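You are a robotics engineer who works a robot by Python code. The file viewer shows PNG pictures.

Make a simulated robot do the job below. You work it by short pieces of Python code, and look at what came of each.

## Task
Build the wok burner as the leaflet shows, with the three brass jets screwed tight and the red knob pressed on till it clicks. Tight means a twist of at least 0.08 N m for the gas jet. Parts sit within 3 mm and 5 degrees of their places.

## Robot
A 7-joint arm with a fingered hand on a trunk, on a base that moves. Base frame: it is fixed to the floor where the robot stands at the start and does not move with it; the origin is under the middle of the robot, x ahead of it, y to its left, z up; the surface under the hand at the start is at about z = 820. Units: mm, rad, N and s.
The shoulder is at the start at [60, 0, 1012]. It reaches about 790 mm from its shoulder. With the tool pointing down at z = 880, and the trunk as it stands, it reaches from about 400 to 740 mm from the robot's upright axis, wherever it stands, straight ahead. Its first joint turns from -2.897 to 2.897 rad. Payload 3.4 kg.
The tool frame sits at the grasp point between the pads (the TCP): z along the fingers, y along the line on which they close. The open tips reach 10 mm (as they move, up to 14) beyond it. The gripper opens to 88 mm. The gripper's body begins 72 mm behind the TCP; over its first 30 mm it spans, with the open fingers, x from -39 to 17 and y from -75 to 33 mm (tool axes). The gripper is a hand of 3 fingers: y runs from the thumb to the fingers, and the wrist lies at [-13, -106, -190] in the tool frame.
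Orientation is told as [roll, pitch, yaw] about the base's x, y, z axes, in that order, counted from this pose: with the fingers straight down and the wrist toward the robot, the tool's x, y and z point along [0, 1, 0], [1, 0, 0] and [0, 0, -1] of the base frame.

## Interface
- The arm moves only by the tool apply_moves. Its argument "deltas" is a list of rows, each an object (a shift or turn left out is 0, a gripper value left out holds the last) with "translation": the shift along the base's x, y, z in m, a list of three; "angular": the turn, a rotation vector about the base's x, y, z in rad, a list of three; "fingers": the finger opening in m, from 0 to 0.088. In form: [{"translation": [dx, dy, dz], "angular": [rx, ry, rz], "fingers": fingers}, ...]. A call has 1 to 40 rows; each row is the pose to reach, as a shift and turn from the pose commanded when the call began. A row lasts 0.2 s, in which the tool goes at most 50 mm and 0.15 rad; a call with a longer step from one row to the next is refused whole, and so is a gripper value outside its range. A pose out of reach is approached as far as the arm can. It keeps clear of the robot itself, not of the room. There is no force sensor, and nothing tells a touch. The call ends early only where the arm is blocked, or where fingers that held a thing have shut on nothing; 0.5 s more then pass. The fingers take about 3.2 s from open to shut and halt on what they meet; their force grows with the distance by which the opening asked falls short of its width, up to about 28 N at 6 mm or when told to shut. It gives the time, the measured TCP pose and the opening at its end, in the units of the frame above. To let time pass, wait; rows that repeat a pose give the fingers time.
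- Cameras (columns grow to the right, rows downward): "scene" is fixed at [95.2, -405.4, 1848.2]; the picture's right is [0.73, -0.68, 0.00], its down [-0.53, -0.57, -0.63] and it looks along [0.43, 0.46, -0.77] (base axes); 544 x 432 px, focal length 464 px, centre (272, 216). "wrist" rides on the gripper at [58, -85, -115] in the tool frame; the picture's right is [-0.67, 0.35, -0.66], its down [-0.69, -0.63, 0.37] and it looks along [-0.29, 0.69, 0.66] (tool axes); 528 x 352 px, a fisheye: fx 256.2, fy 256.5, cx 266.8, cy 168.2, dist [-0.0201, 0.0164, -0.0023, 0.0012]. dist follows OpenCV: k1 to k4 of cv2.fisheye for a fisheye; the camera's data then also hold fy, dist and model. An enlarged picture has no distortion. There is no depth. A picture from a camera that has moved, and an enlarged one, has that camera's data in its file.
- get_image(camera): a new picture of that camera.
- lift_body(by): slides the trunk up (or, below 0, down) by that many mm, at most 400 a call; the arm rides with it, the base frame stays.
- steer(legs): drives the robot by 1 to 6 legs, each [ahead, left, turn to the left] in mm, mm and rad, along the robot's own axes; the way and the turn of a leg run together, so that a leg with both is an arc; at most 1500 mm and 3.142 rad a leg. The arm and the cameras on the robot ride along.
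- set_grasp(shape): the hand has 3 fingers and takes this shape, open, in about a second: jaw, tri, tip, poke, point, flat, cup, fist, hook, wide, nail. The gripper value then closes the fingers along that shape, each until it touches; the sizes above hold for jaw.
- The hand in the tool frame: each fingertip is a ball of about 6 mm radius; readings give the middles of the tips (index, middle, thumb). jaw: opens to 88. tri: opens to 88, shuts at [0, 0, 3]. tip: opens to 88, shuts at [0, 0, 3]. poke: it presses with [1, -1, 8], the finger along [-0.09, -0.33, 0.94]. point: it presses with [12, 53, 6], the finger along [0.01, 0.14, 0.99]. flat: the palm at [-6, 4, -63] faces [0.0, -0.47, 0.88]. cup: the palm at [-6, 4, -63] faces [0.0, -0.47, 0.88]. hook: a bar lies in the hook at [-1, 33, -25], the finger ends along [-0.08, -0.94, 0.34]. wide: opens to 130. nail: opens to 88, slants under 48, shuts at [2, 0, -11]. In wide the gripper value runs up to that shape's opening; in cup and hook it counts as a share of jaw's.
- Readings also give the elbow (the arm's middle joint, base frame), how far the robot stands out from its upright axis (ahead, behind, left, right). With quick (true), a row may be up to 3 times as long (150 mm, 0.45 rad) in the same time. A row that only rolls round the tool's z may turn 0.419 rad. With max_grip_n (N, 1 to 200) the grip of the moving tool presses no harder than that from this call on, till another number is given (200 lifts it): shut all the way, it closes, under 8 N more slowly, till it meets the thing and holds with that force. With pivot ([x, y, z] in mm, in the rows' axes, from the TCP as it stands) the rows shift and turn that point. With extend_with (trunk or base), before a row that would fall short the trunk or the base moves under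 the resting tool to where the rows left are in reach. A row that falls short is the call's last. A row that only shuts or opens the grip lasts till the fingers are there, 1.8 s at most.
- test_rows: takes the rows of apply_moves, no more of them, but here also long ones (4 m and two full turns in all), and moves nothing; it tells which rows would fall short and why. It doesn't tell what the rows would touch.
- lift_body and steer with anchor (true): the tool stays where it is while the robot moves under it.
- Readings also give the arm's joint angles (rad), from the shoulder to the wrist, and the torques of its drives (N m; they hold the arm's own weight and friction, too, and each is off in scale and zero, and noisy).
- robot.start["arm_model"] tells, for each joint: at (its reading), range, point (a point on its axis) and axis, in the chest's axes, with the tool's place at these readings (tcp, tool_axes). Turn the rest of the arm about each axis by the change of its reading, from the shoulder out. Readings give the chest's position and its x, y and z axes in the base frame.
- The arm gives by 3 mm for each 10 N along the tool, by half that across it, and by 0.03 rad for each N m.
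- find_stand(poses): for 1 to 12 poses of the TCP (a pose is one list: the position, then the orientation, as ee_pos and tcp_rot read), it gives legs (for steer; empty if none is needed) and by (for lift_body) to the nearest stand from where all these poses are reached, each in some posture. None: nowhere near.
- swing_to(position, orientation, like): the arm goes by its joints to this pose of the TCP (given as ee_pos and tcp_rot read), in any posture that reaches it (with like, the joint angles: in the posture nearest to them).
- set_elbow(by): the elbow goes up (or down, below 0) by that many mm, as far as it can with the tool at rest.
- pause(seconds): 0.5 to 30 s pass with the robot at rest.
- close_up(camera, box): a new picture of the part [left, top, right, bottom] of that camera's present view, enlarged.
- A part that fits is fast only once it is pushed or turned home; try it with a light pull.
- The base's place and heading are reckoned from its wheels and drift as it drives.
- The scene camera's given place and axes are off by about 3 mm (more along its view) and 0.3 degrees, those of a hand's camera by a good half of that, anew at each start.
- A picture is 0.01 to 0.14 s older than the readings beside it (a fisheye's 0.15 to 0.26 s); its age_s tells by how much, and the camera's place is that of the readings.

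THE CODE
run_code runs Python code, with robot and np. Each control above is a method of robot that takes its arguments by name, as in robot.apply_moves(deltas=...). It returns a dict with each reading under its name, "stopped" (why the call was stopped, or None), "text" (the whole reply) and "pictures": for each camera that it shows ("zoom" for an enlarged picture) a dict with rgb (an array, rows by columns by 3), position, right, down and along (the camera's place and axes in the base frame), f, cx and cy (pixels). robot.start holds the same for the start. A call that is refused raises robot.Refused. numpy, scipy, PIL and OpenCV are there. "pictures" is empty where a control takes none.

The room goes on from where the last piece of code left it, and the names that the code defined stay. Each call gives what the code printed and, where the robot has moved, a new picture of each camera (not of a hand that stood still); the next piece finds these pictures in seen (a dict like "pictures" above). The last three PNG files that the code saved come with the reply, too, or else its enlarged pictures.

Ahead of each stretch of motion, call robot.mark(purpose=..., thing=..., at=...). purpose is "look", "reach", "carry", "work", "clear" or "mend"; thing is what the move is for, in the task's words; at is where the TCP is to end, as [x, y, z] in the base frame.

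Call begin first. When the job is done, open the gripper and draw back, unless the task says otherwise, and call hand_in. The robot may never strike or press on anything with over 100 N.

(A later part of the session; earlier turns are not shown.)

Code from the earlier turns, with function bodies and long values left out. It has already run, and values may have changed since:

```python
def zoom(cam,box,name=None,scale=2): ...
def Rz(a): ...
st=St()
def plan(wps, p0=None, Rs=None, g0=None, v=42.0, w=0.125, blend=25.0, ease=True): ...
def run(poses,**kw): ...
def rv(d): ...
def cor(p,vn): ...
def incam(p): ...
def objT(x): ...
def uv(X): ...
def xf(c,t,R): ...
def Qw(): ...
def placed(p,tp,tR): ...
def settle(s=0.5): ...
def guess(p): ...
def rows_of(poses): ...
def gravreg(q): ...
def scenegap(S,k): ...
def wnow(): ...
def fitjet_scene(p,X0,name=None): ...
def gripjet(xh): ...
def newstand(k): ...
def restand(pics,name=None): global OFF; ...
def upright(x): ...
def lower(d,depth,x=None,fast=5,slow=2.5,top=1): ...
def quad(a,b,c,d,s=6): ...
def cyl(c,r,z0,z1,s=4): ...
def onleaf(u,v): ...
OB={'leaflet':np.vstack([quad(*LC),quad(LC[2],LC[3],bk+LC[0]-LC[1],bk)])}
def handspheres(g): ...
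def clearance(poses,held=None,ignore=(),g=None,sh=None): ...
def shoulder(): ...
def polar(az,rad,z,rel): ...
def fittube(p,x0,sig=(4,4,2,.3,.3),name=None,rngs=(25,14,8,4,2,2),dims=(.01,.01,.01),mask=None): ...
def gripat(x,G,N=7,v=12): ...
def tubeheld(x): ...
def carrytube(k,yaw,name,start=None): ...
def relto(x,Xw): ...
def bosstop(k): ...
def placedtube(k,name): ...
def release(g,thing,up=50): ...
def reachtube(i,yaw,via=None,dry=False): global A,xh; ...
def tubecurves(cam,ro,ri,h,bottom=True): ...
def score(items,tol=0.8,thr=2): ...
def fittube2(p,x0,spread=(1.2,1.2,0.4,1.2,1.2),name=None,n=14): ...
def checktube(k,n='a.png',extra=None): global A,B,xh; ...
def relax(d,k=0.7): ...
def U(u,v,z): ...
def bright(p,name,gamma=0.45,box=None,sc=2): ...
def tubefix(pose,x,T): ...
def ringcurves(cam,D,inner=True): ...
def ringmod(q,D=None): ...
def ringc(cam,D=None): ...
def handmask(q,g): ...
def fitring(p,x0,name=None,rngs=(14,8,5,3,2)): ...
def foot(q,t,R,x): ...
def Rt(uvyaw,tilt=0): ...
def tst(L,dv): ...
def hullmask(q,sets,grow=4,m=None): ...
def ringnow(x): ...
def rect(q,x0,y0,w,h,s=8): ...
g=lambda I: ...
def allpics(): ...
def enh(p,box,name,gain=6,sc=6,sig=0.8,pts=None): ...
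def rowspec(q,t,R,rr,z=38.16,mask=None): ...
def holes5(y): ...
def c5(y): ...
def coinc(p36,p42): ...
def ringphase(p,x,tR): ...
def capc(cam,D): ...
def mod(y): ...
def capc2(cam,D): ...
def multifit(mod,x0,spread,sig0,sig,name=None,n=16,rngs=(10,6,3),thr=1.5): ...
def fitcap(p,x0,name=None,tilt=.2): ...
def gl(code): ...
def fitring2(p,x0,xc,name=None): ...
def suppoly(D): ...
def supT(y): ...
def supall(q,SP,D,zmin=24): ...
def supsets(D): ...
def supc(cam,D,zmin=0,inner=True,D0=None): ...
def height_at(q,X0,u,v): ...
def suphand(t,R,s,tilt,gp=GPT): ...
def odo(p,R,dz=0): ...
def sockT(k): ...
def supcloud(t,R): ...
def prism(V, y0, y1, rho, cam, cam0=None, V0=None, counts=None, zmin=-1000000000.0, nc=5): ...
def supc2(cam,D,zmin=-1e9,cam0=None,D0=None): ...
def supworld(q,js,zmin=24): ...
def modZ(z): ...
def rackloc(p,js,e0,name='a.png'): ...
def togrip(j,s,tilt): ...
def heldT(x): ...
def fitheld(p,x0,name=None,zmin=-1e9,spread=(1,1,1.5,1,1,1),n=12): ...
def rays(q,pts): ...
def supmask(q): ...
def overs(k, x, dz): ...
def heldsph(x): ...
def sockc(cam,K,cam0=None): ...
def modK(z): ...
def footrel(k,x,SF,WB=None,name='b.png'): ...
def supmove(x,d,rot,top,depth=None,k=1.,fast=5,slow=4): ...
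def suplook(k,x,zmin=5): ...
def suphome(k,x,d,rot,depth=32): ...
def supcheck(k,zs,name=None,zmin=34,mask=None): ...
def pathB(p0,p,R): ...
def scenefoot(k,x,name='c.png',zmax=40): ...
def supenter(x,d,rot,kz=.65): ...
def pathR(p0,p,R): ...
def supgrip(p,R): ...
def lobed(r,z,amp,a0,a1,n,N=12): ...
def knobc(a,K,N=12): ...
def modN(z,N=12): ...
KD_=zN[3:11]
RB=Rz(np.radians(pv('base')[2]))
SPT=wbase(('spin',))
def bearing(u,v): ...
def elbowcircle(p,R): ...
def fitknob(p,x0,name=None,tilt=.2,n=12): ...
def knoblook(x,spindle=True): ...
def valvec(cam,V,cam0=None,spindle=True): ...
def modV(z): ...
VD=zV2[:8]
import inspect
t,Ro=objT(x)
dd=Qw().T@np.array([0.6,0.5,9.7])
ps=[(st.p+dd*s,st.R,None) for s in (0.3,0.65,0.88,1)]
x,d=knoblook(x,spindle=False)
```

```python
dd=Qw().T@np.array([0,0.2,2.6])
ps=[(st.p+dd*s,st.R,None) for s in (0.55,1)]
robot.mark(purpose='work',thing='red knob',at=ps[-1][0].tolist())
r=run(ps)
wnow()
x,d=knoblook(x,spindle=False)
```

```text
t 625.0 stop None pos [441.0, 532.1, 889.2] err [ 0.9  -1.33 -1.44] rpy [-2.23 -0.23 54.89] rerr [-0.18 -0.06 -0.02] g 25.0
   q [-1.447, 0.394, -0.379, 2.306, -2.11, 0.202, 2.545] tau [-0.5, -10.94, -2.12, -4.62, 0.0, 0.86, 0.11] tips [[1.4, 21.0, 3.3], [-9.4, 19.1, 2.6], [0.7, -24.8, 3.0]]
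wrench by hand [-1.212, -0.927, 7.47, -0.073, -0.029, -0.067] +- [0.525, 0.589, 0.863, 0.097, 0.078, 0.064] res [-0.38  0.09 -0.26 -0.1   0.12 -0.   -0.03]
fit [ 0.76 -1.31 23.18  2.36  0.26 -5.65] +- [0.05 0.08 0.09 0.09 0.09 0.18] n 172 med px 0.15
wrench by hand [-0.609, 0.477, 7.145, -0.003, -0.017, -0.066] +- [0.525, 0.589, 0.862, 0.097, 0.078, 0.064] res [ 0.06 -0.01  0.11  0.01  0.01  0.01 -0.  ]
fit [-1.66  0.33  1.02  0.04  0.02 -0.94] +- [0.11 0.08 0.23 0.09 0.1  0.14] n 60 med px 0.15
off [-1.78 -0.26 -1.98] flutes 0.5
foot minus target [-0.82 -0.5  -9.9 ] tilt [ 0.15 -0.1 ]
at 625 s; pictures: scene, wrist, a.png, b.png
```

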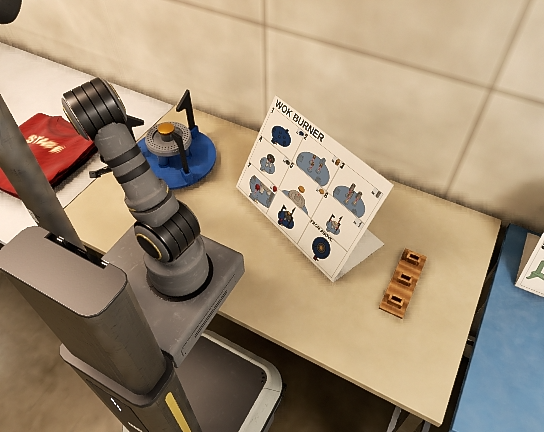

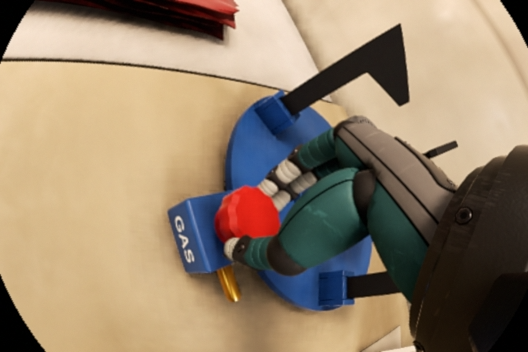

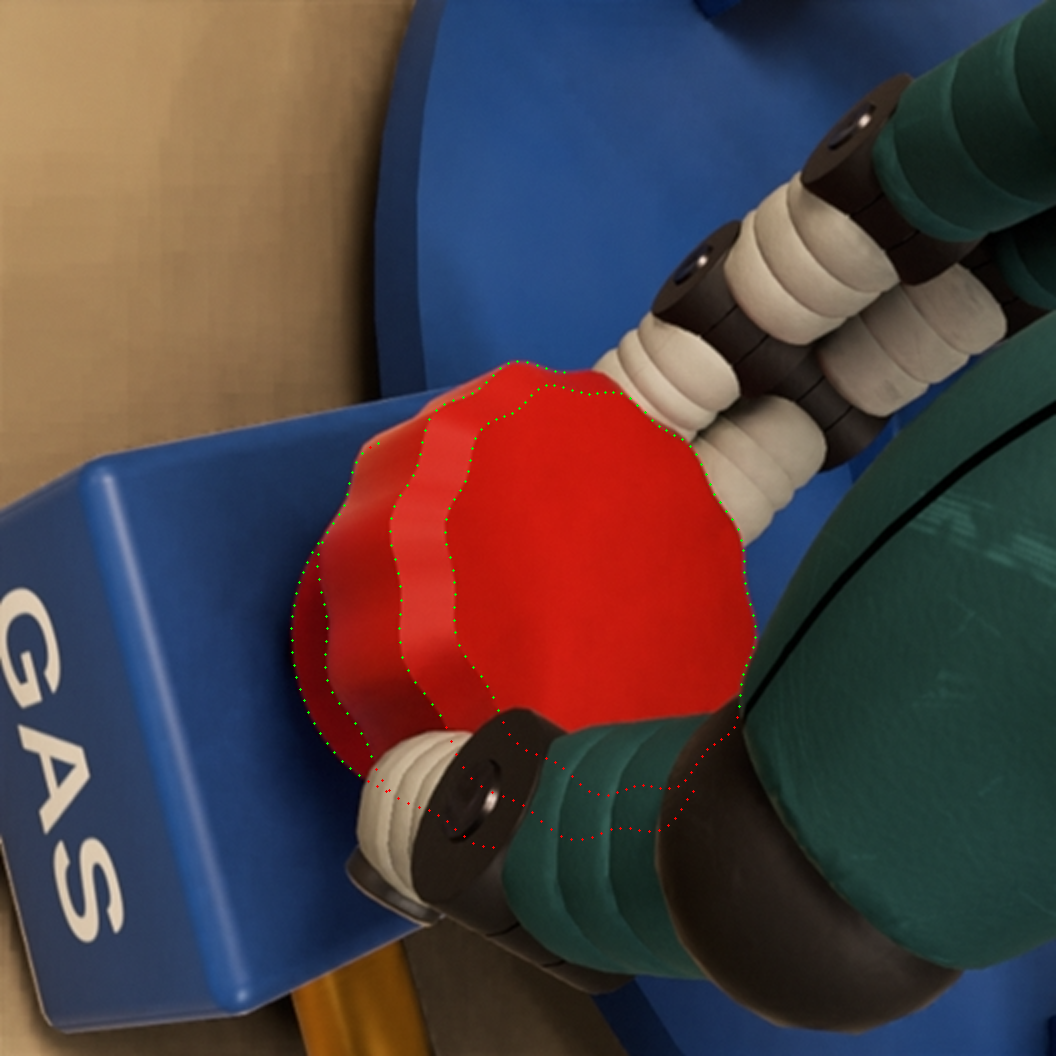

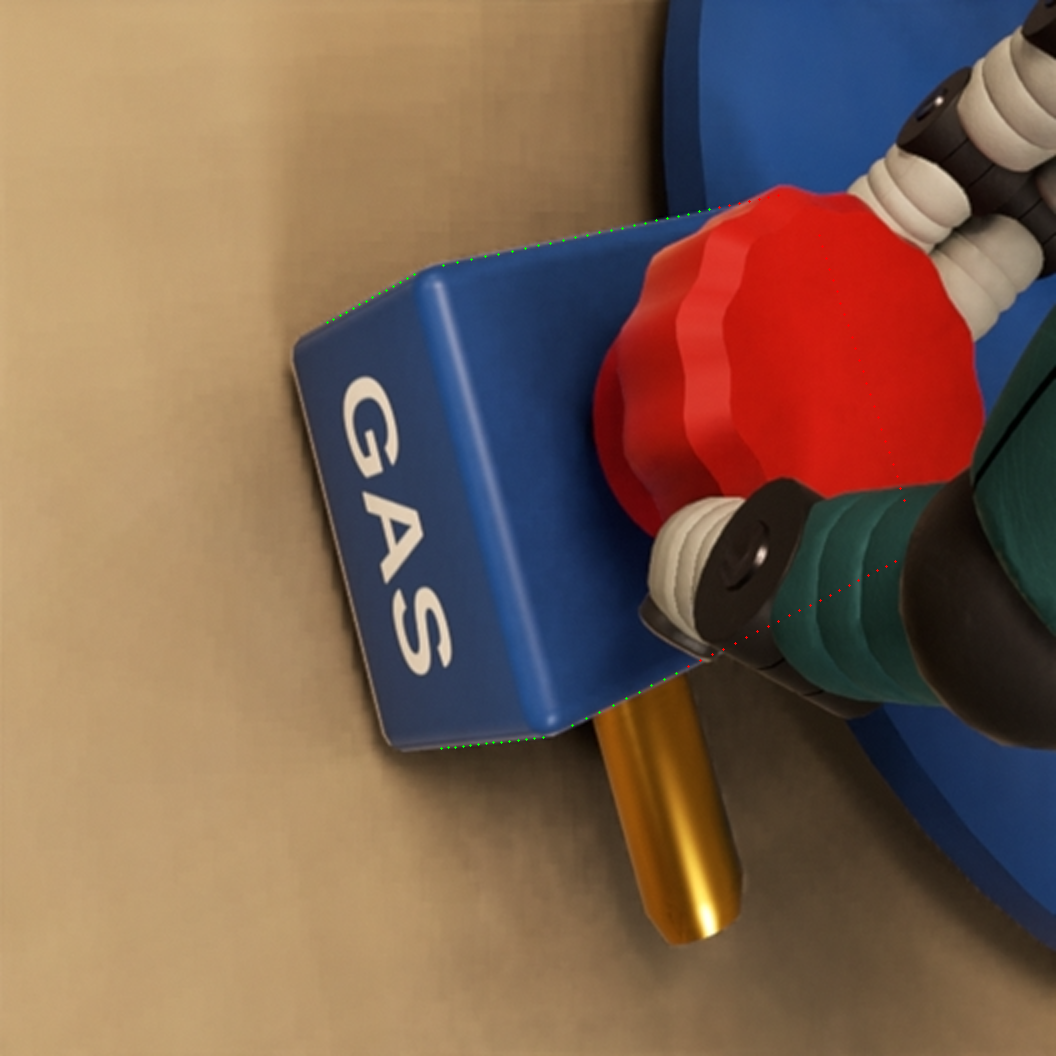

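```python
print(VD,KD_,SPT)
PULL=zoom('wrist',[140,155,290,305],'a.png')
```

```text
[-24.76  34.54 -25.12  24.9  -17.94   2.93  -0.01   2.2 ] [17.02 27.07 20.03 24.03 19.33 12.75 13.97  2.72] [434.24 537.55 875.35]
at 625 s; pictures: a.png
```

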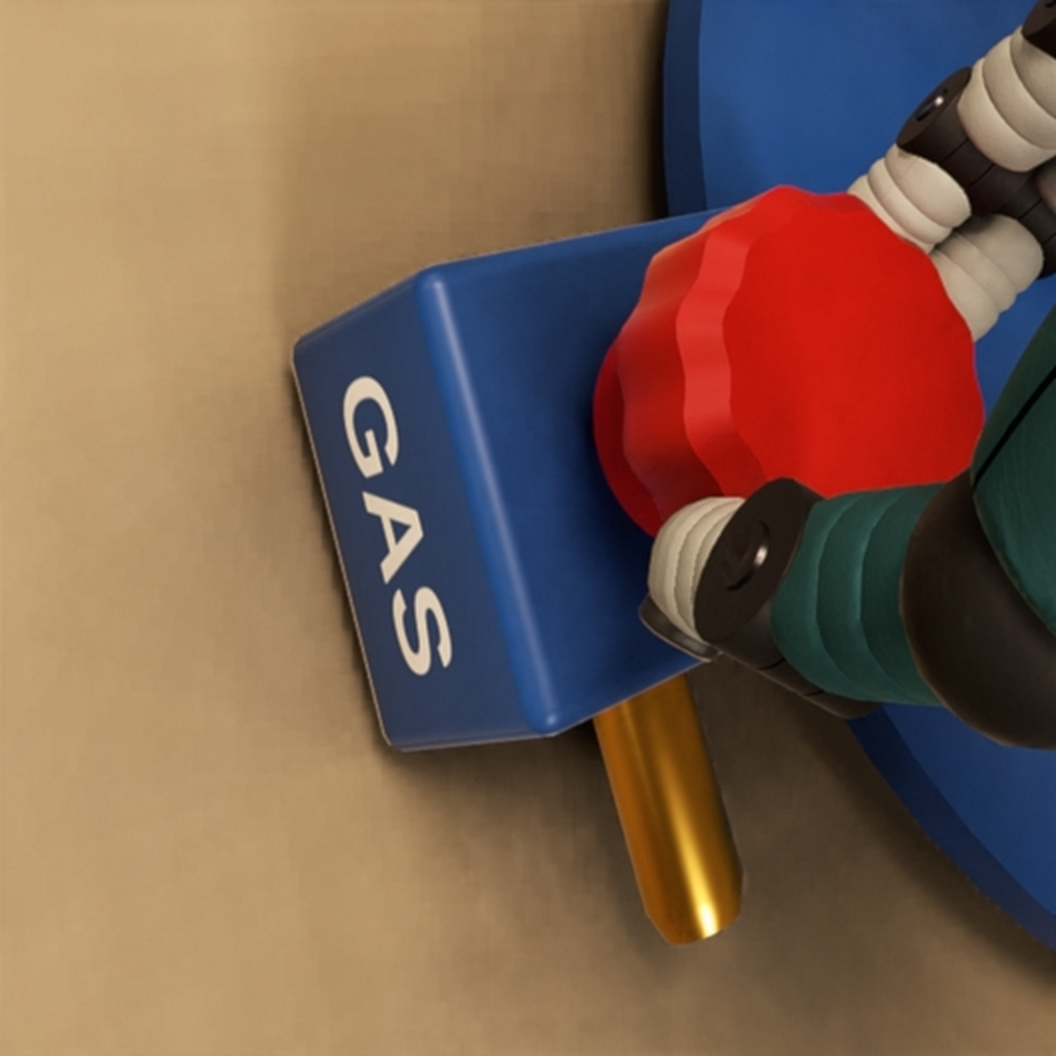

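```python
q=incam(PULL)
def pj(P):
    v=P-q['position'];return np.array([q['cx']+q['f']*(v@q['right'])/(v@q['along']),q['cy']+q['f']*(v@q['down'])/(v@q['along'])])*1056/PULL['rgb'].shape[1]
xs=[[0.69,-1.54,21.82,2.29,0.37,-5.45],[0.67,-1.53,21.07,2.32,0.56,-5.56],[0.99,-1.35,22.62,2.45,0.27,-5.61],[0.76,-1.31,23.18,2.36,0.26,-5.65]]
for xx,up in zip(xs+[xs[-1]],[0,0,0,0,1]):
    t,Ro=objT(xx);Gw=SPT+RB@np.array([-24.76,15,-38.]);foot=SPT+np.array([-0.87,-0.36,-10.88+up])
    print(up,pj(t+st.tR.T@(Gw-foot)))
print(list(OB))
print(uv(st.tp),st.last['elbow'],st.last['chest position'])
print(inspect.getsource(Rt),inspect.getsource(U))
print(st.last['text'])
```

```text
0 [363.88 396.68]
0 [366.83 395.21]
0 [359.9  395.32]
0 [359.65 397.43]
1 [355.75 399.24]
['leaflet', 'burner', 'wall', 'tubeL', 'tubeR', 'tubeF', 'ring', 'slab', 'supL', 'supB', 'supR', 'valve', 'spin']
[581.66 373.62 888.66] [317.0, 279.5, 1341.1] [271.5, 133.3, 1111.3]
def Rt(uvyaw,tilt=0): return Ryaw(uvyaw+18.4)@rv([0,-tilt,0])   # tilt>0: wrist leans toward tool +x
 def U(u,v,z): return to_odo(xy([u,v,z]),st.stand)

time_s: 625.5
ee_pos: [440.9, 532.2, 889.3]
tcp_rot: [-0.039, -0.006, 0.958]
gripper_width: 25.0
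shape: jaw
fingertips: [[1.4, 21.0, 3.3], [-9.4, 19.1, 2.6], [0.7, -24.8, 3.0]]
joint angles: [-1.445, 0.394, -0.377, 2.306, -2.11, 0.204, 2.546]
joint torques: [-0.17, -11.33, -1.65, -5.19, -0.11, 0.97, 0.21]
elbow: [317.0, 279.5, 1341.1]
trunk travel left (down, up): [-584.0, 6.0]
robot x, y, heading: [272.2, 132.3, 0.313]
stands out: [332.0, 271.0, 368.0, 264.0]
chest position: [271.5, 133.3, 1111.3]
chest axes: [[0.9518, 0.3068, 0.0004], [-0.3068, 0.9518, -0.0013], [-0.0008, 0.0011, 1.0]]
at 625 s; pictures: none, as the robot has not moved
```

```python
for tgt,yaw in [((510,385,990),48),((515,375,1000),45),((500,400,985),55)]:
    ps=plan([(st.p+[0,0,30],None,None),(U(*tgt),Rt(yaw),None)],g0=56,v=30,blend=10)
    print(tgt,yaw);clearance(ps,g=56);print(robot.test_rows(deltas=rows_of(ps))['text'][:400])
```

```text
(510, 385, 990) 48
rows 7 wrist dist 277 297 {'burner': (29, 0, 10), 'tubeF': (61, 0, 7), 'ring': (42, 0, 7), 'valve': (32, 0, 10), 'spin': (30, 0, 10)}
every row is in reach
fingertips at the last pose, as now bent (base frame): [[373.0, 542.0, 987.0], [383.0, 535.0, 987.0], [356.0, 500.0, 987.0]]
(515, 375, 1000) 45
rows 7 wrist dist 274 297 {'burner': (30, 0, 10), 'tubeF': (61, 0, 7), 'ring': (42, 0, 7), 'valve': (32, 0, 10), 'spin': (30, 0, 10)}
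every row is in reach
fingertips at the last pose, as now bent (base frame): [[382.0, 533.0, 997.0], [391.0, 526.0, 997.0], [362.0, 493.0, 997.0]]
(500, 400, 985) 55
rows 7 wrist dist 283 297 {'burner': (30, 0, 10), 'tubeF': (61, 0, 7), 'ring': (42, 0, 7), 'valve': (32, 0, 10), 'spin': (30, 0, 10)}
every row is in reach
fingertips at the last pose, as now bent (base frame): [[356.0, 554.0, 982.0], [367.0, 548.0, 982.0], [344.0, 510.0, 982.0]]
at 625 s; pictures: scene, wrist
```

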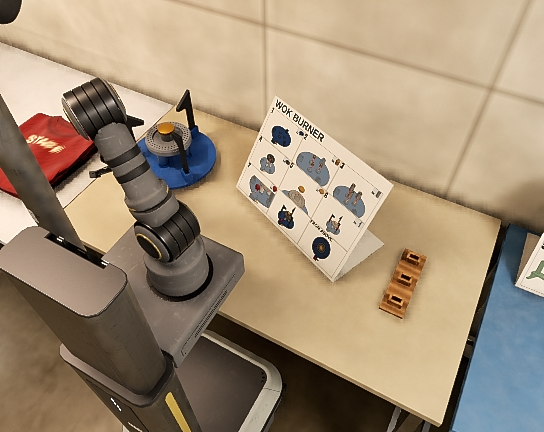

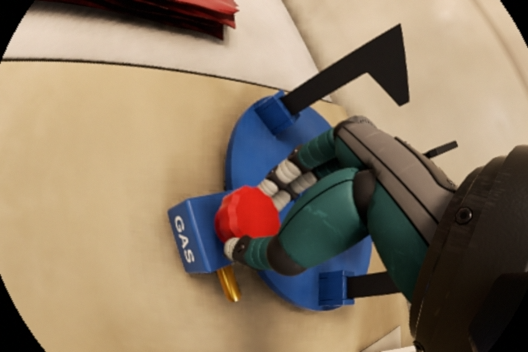

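```python
tgt=U(512,378,985)
p1=st.p+[0,0,-2.0]
ps=plan([(p1+[0,0,32],None,None),(tgt,Rt(51),66)],p0=p1,g0=56,v=30,blend=10)
print(robot.test_rows(deltas=rows_of(ps))['text'][:200])
robot.mark(purpose='clear',thing='red knob',at=tgt.tolist())
r=run([(st.p,st.R,56)])
if r['gripper_width']>44 and not r['stopped']:
    ps=plan([(st.p+[0,0,30],None,None),(tgt,Rt(51),66)],v=30,blend=10)
    r=run(ps);print(r['elbow'])
    settle();wnow()
    FZ=zoom('wrist',[160,130,310,280],'a.png')
```

```text
every row is in reach
fingertips at the last pose, as now bent (base frame): [[376.0, 536.0, 982.0], [386.0, 530.0, 982.0], [361.0, 494.0, 982.0]]
t 626.9 stop None pos [439.4, 533.5, 891.1] err [-0.7   0.07  0.46] rpy [-2.23 -0.34 54.89] rerr [-0.09 -0.12 -0.02] g 56.7
   q [-1.454, 0.393, -0.386, 2.306, -2.098, 0.201, 2.536] tau [-0.06, -8.59, -1.52, -3.3, -0.08, 0.42, 0.12] tips [[4.9, 34.9, 4.2], [-8.5, 33.8, 3.2], [-0.7, -35.0, 2.5]]
t 628.9 stop None pos [369.4, 516.0, 984.2] err [-1.28  0.   -0.8 ] rpy [ 0.    0.11 69.39] rerr [-0.11  0.04 -0.01] g 68.3
   q [-1.749, -0.065, -0.538, 2.423, -0.965, 0.258, 1.183] tau [-0.38, -5.57, -0.61, -4.57, -0.07, -0.03, 0.06] tips [[5.3, 39.4, 3.8], [-9.4, 38.7, 4.3], [0.0, -40.4, 3.3]]
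[340.8, 168.7, 1375.5]
wrench by hand [0.589, 0.624, -0.65, -0.0, 0.01, -0.005] +- [0.506, 0.707, 0.773, 0.088, 0.089, 0.057] res [-0.12 -0.   -0.14 -0.01  0.01 -0.   -0.  ]
at 629 s; pictures: scene, wrist, a.png
```

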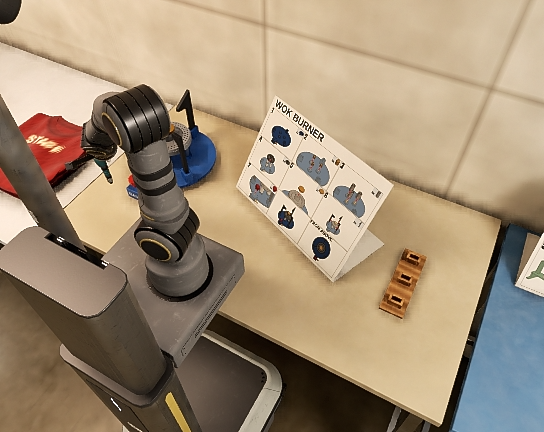

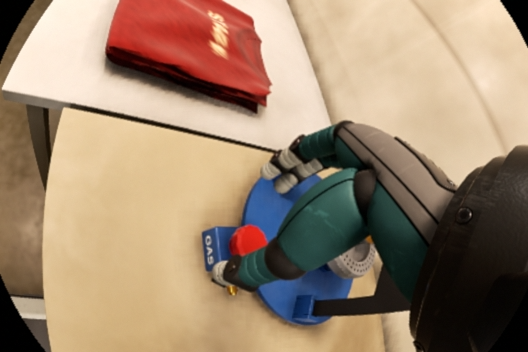

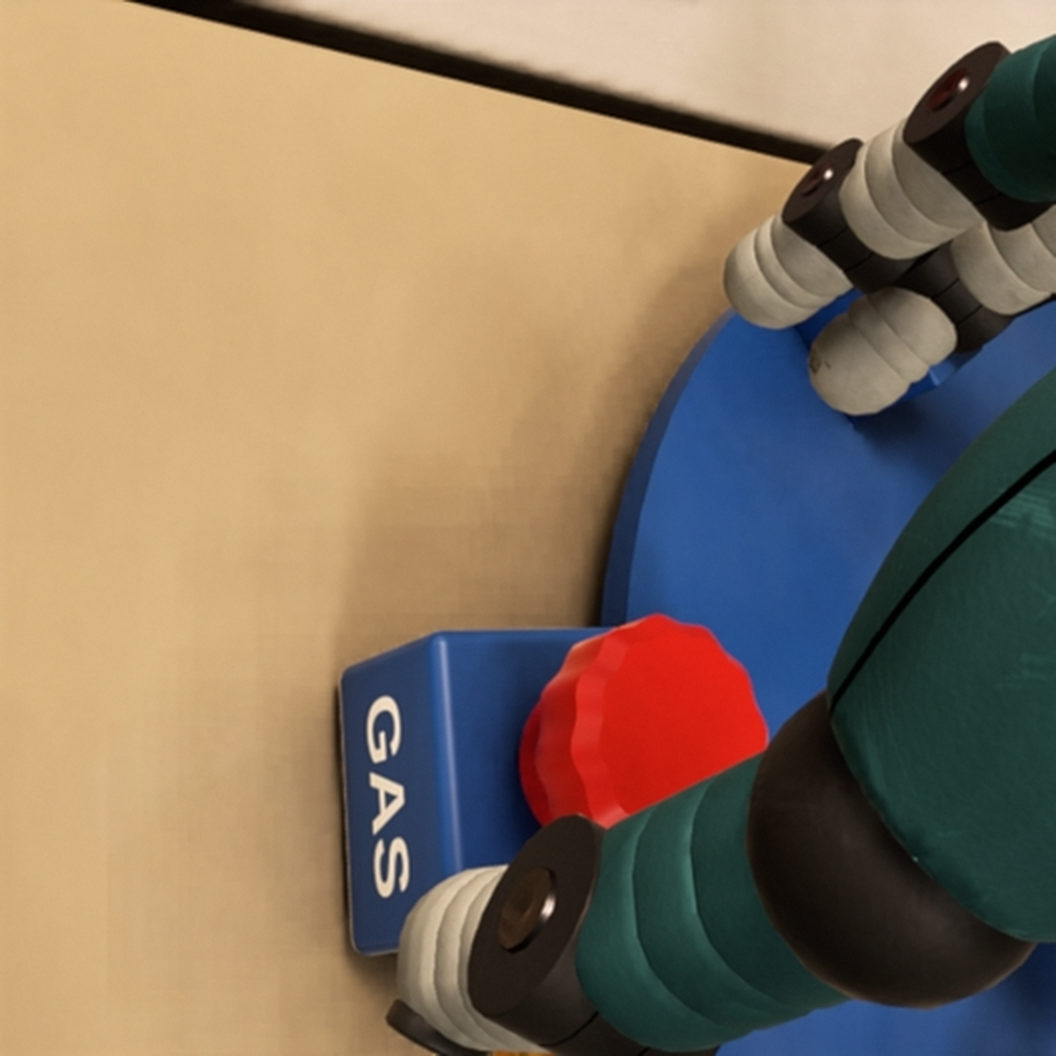

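```python
S1=zoom('scene',[105,85,245,205],'a.png')
S2=zoom('scene',[230,90,400,285],'b.png')
W1=zoom('wrist',[185,150,425,345],'c.png')
```

```text
at 629 s; pictures: a.png, b.png, c.png
```

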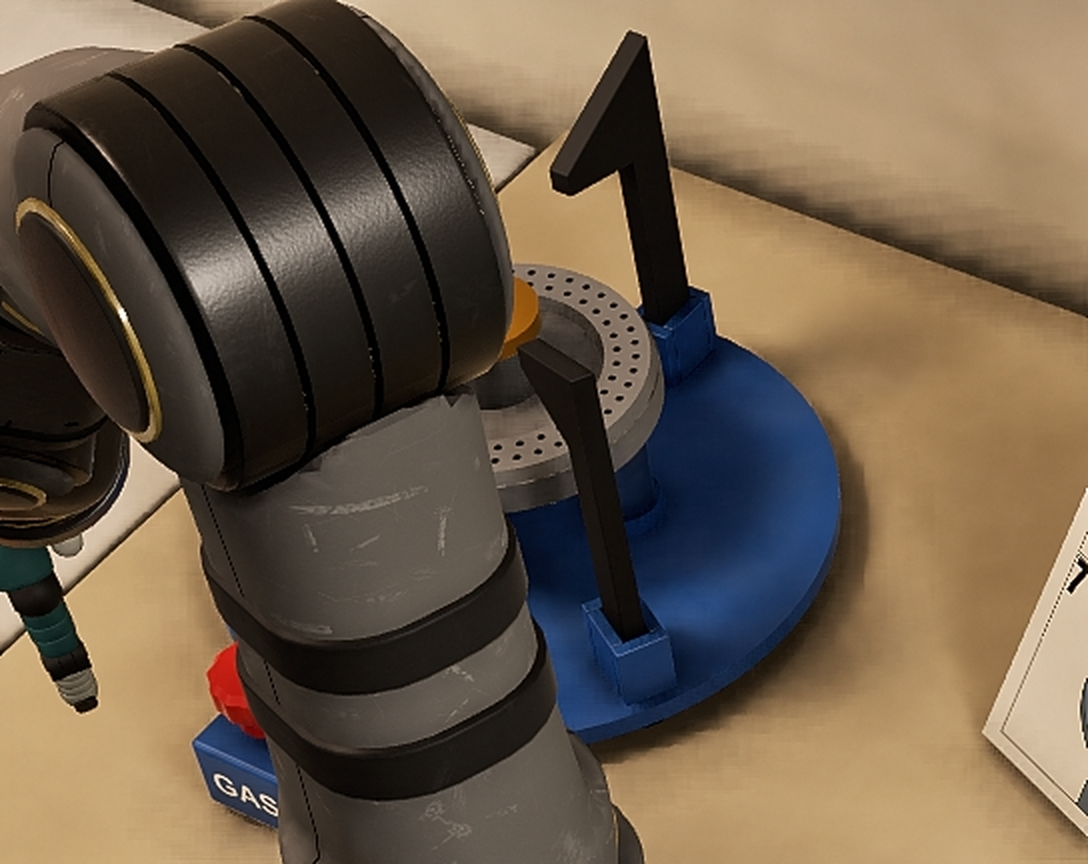

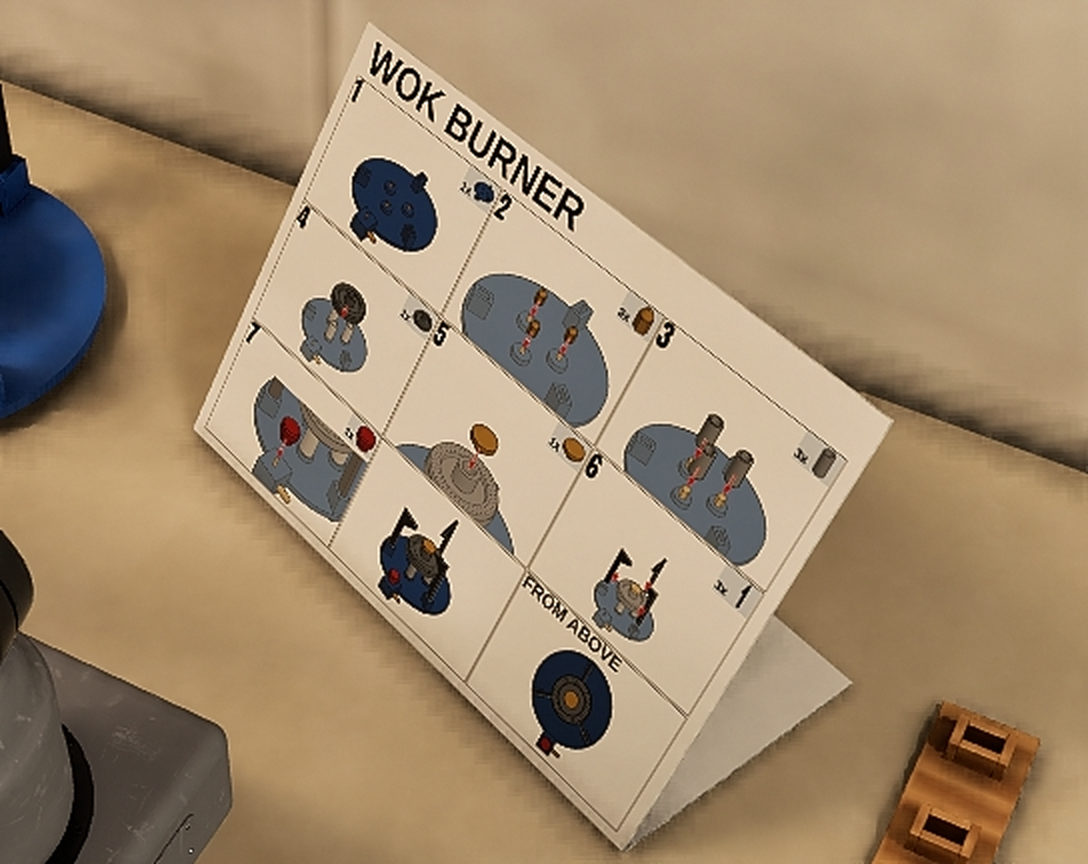

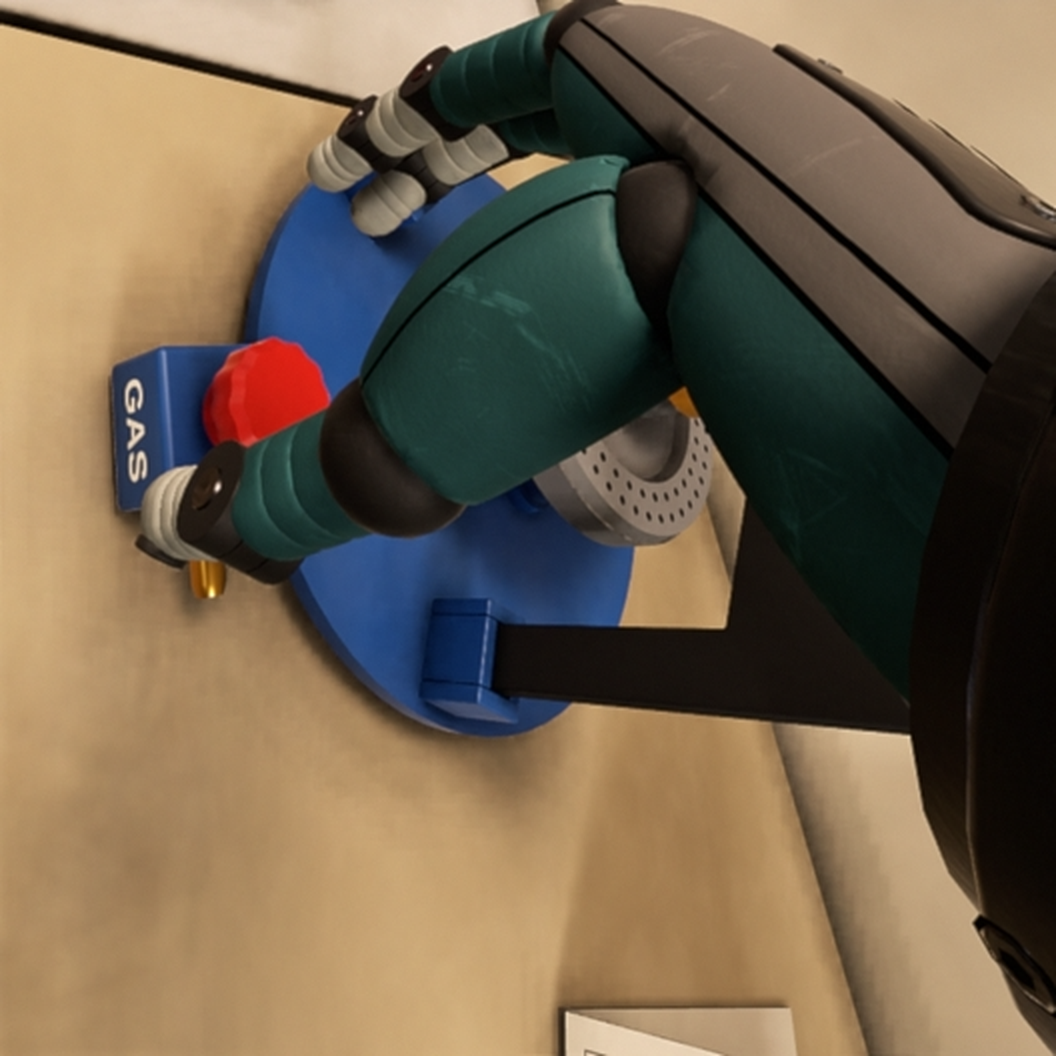

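```python
FW=zoom('wrist',[190,200,280,290]);FS=zoom('scene',[90,145,180,217])
tp,tR=guess(FW);q=incam(FW)
rgb=np.asarray(FW['rgb']).astype(float)
FW['mask']=handmask(q,67)
cam=RB.T@(placed(FW,tp,tR)['position']-SPT);CV=xf(valvec(cam,VD,spindle=False),SPT,RB)
az=np.degrees(np.arctan2(cam[1],cam[0]))
qs=cor(FS,'s0');cs=RB.T@(qs['position']-SPT);azs=np.degrees(np.arctan2(cs[1],cs[0]))
rs_=np.asarray(FS['rgb']).astype(float)
H_,W_=rs_.shape[:2];yy,xx=np.mgrid[:H_,:W_];sc=90/W_
qs['mask']=(90+xx*sc)<(134.5+(145+yy*sc-175)*0.3)
CS=valvec(cs,VD,spindle=False)
def modf(e):
    t=SPT+e[6:9];R=RB@rv([e[9],e[10],e[11]])
    return [(placed(FW,tp+e[:3],rv(e[3:6])@tR),*CV),(placed(FW,tp+e[:3],rv(e[3:6])@tR),*xf(knobc(az,KD_),t,R)),(qs,*xf(knobc(azs,KD_),t+np.r_[e[12:14],0],R)),(qs,*xf(CS,SPT+np.r_[e[12:14],0],RB))]
e0=np.r_[np.zeros(6),-.5,-.2,-11,0,0,0,0,0]
ef=multifit(modf,e0,np.r_[1,1,.5,0,0,0,.2,.2,.7,0,0,1,.2,.2],[3,3,1,.1,.1,.3,.4,.4,1,.2,.2,2,.5,.5],[3,3,1,.1,.1,.3,.5,.5,2,.5,.5,4,1,1],'a.png',n=8,thr=2)
print('knob foot - spindle top',ef[6:9],'tilt/turn',ef[9:12],'base shift in scene',ef[12:])
```

```text
fit [ -1.16   0.87  -1.24  -0.01   0.06  -0.49  -0.51  -0.07 -11.32   0.14   0.11   1.27   0.26  -0.18] +- [0.26 0.31 0.35 0.09 0.09 0.15 0.13 0.13 0.23 0.17 0.11 0.25 0.09 0.12] n 353 med px 0.2
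knob foot - spindle top [ -0.51  -0.07 -11.32] tilt/turn [0.14 0.11 1.27] base shift in scene [ 0.26 -0.18]
at 629 s; pictures: a.png
```

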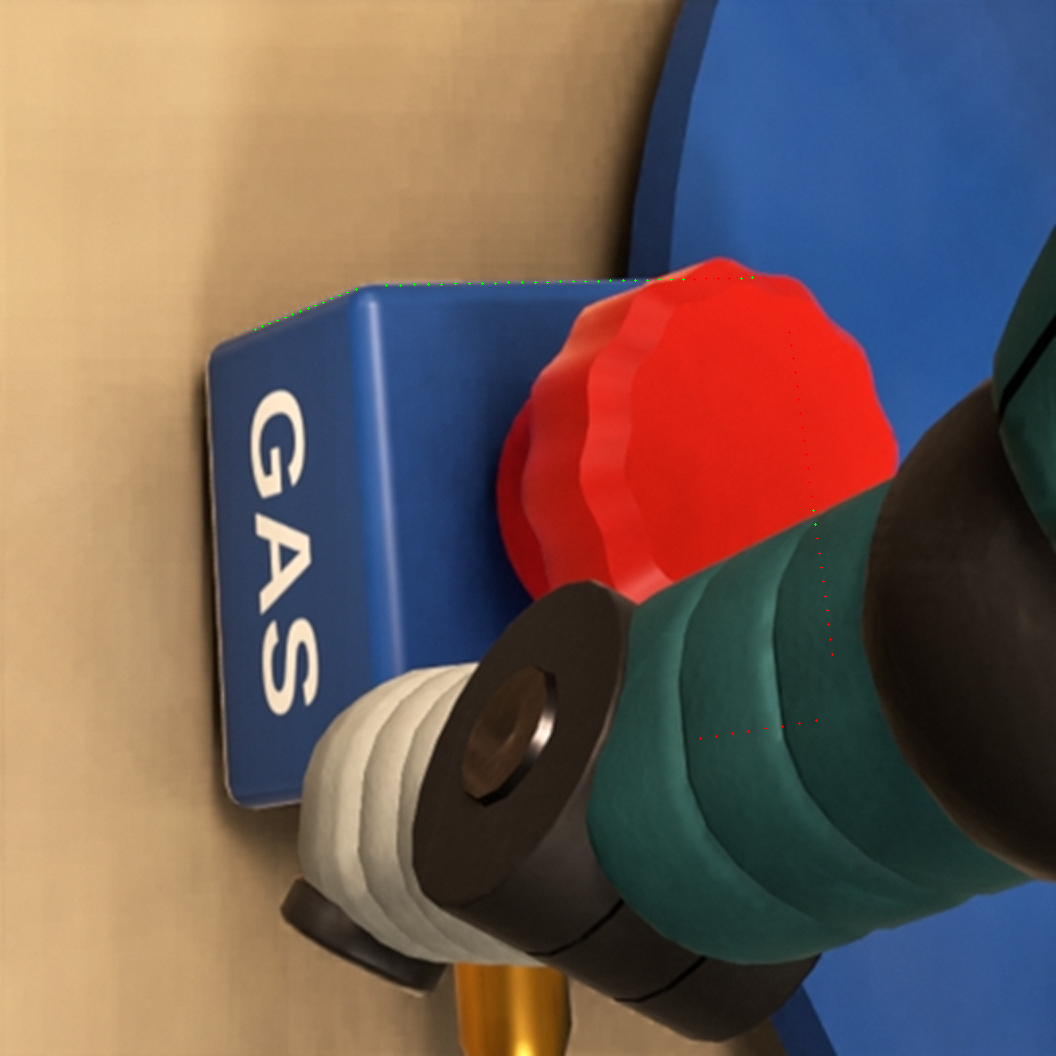

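Request:
hand_in()

```text
Handed in.
```

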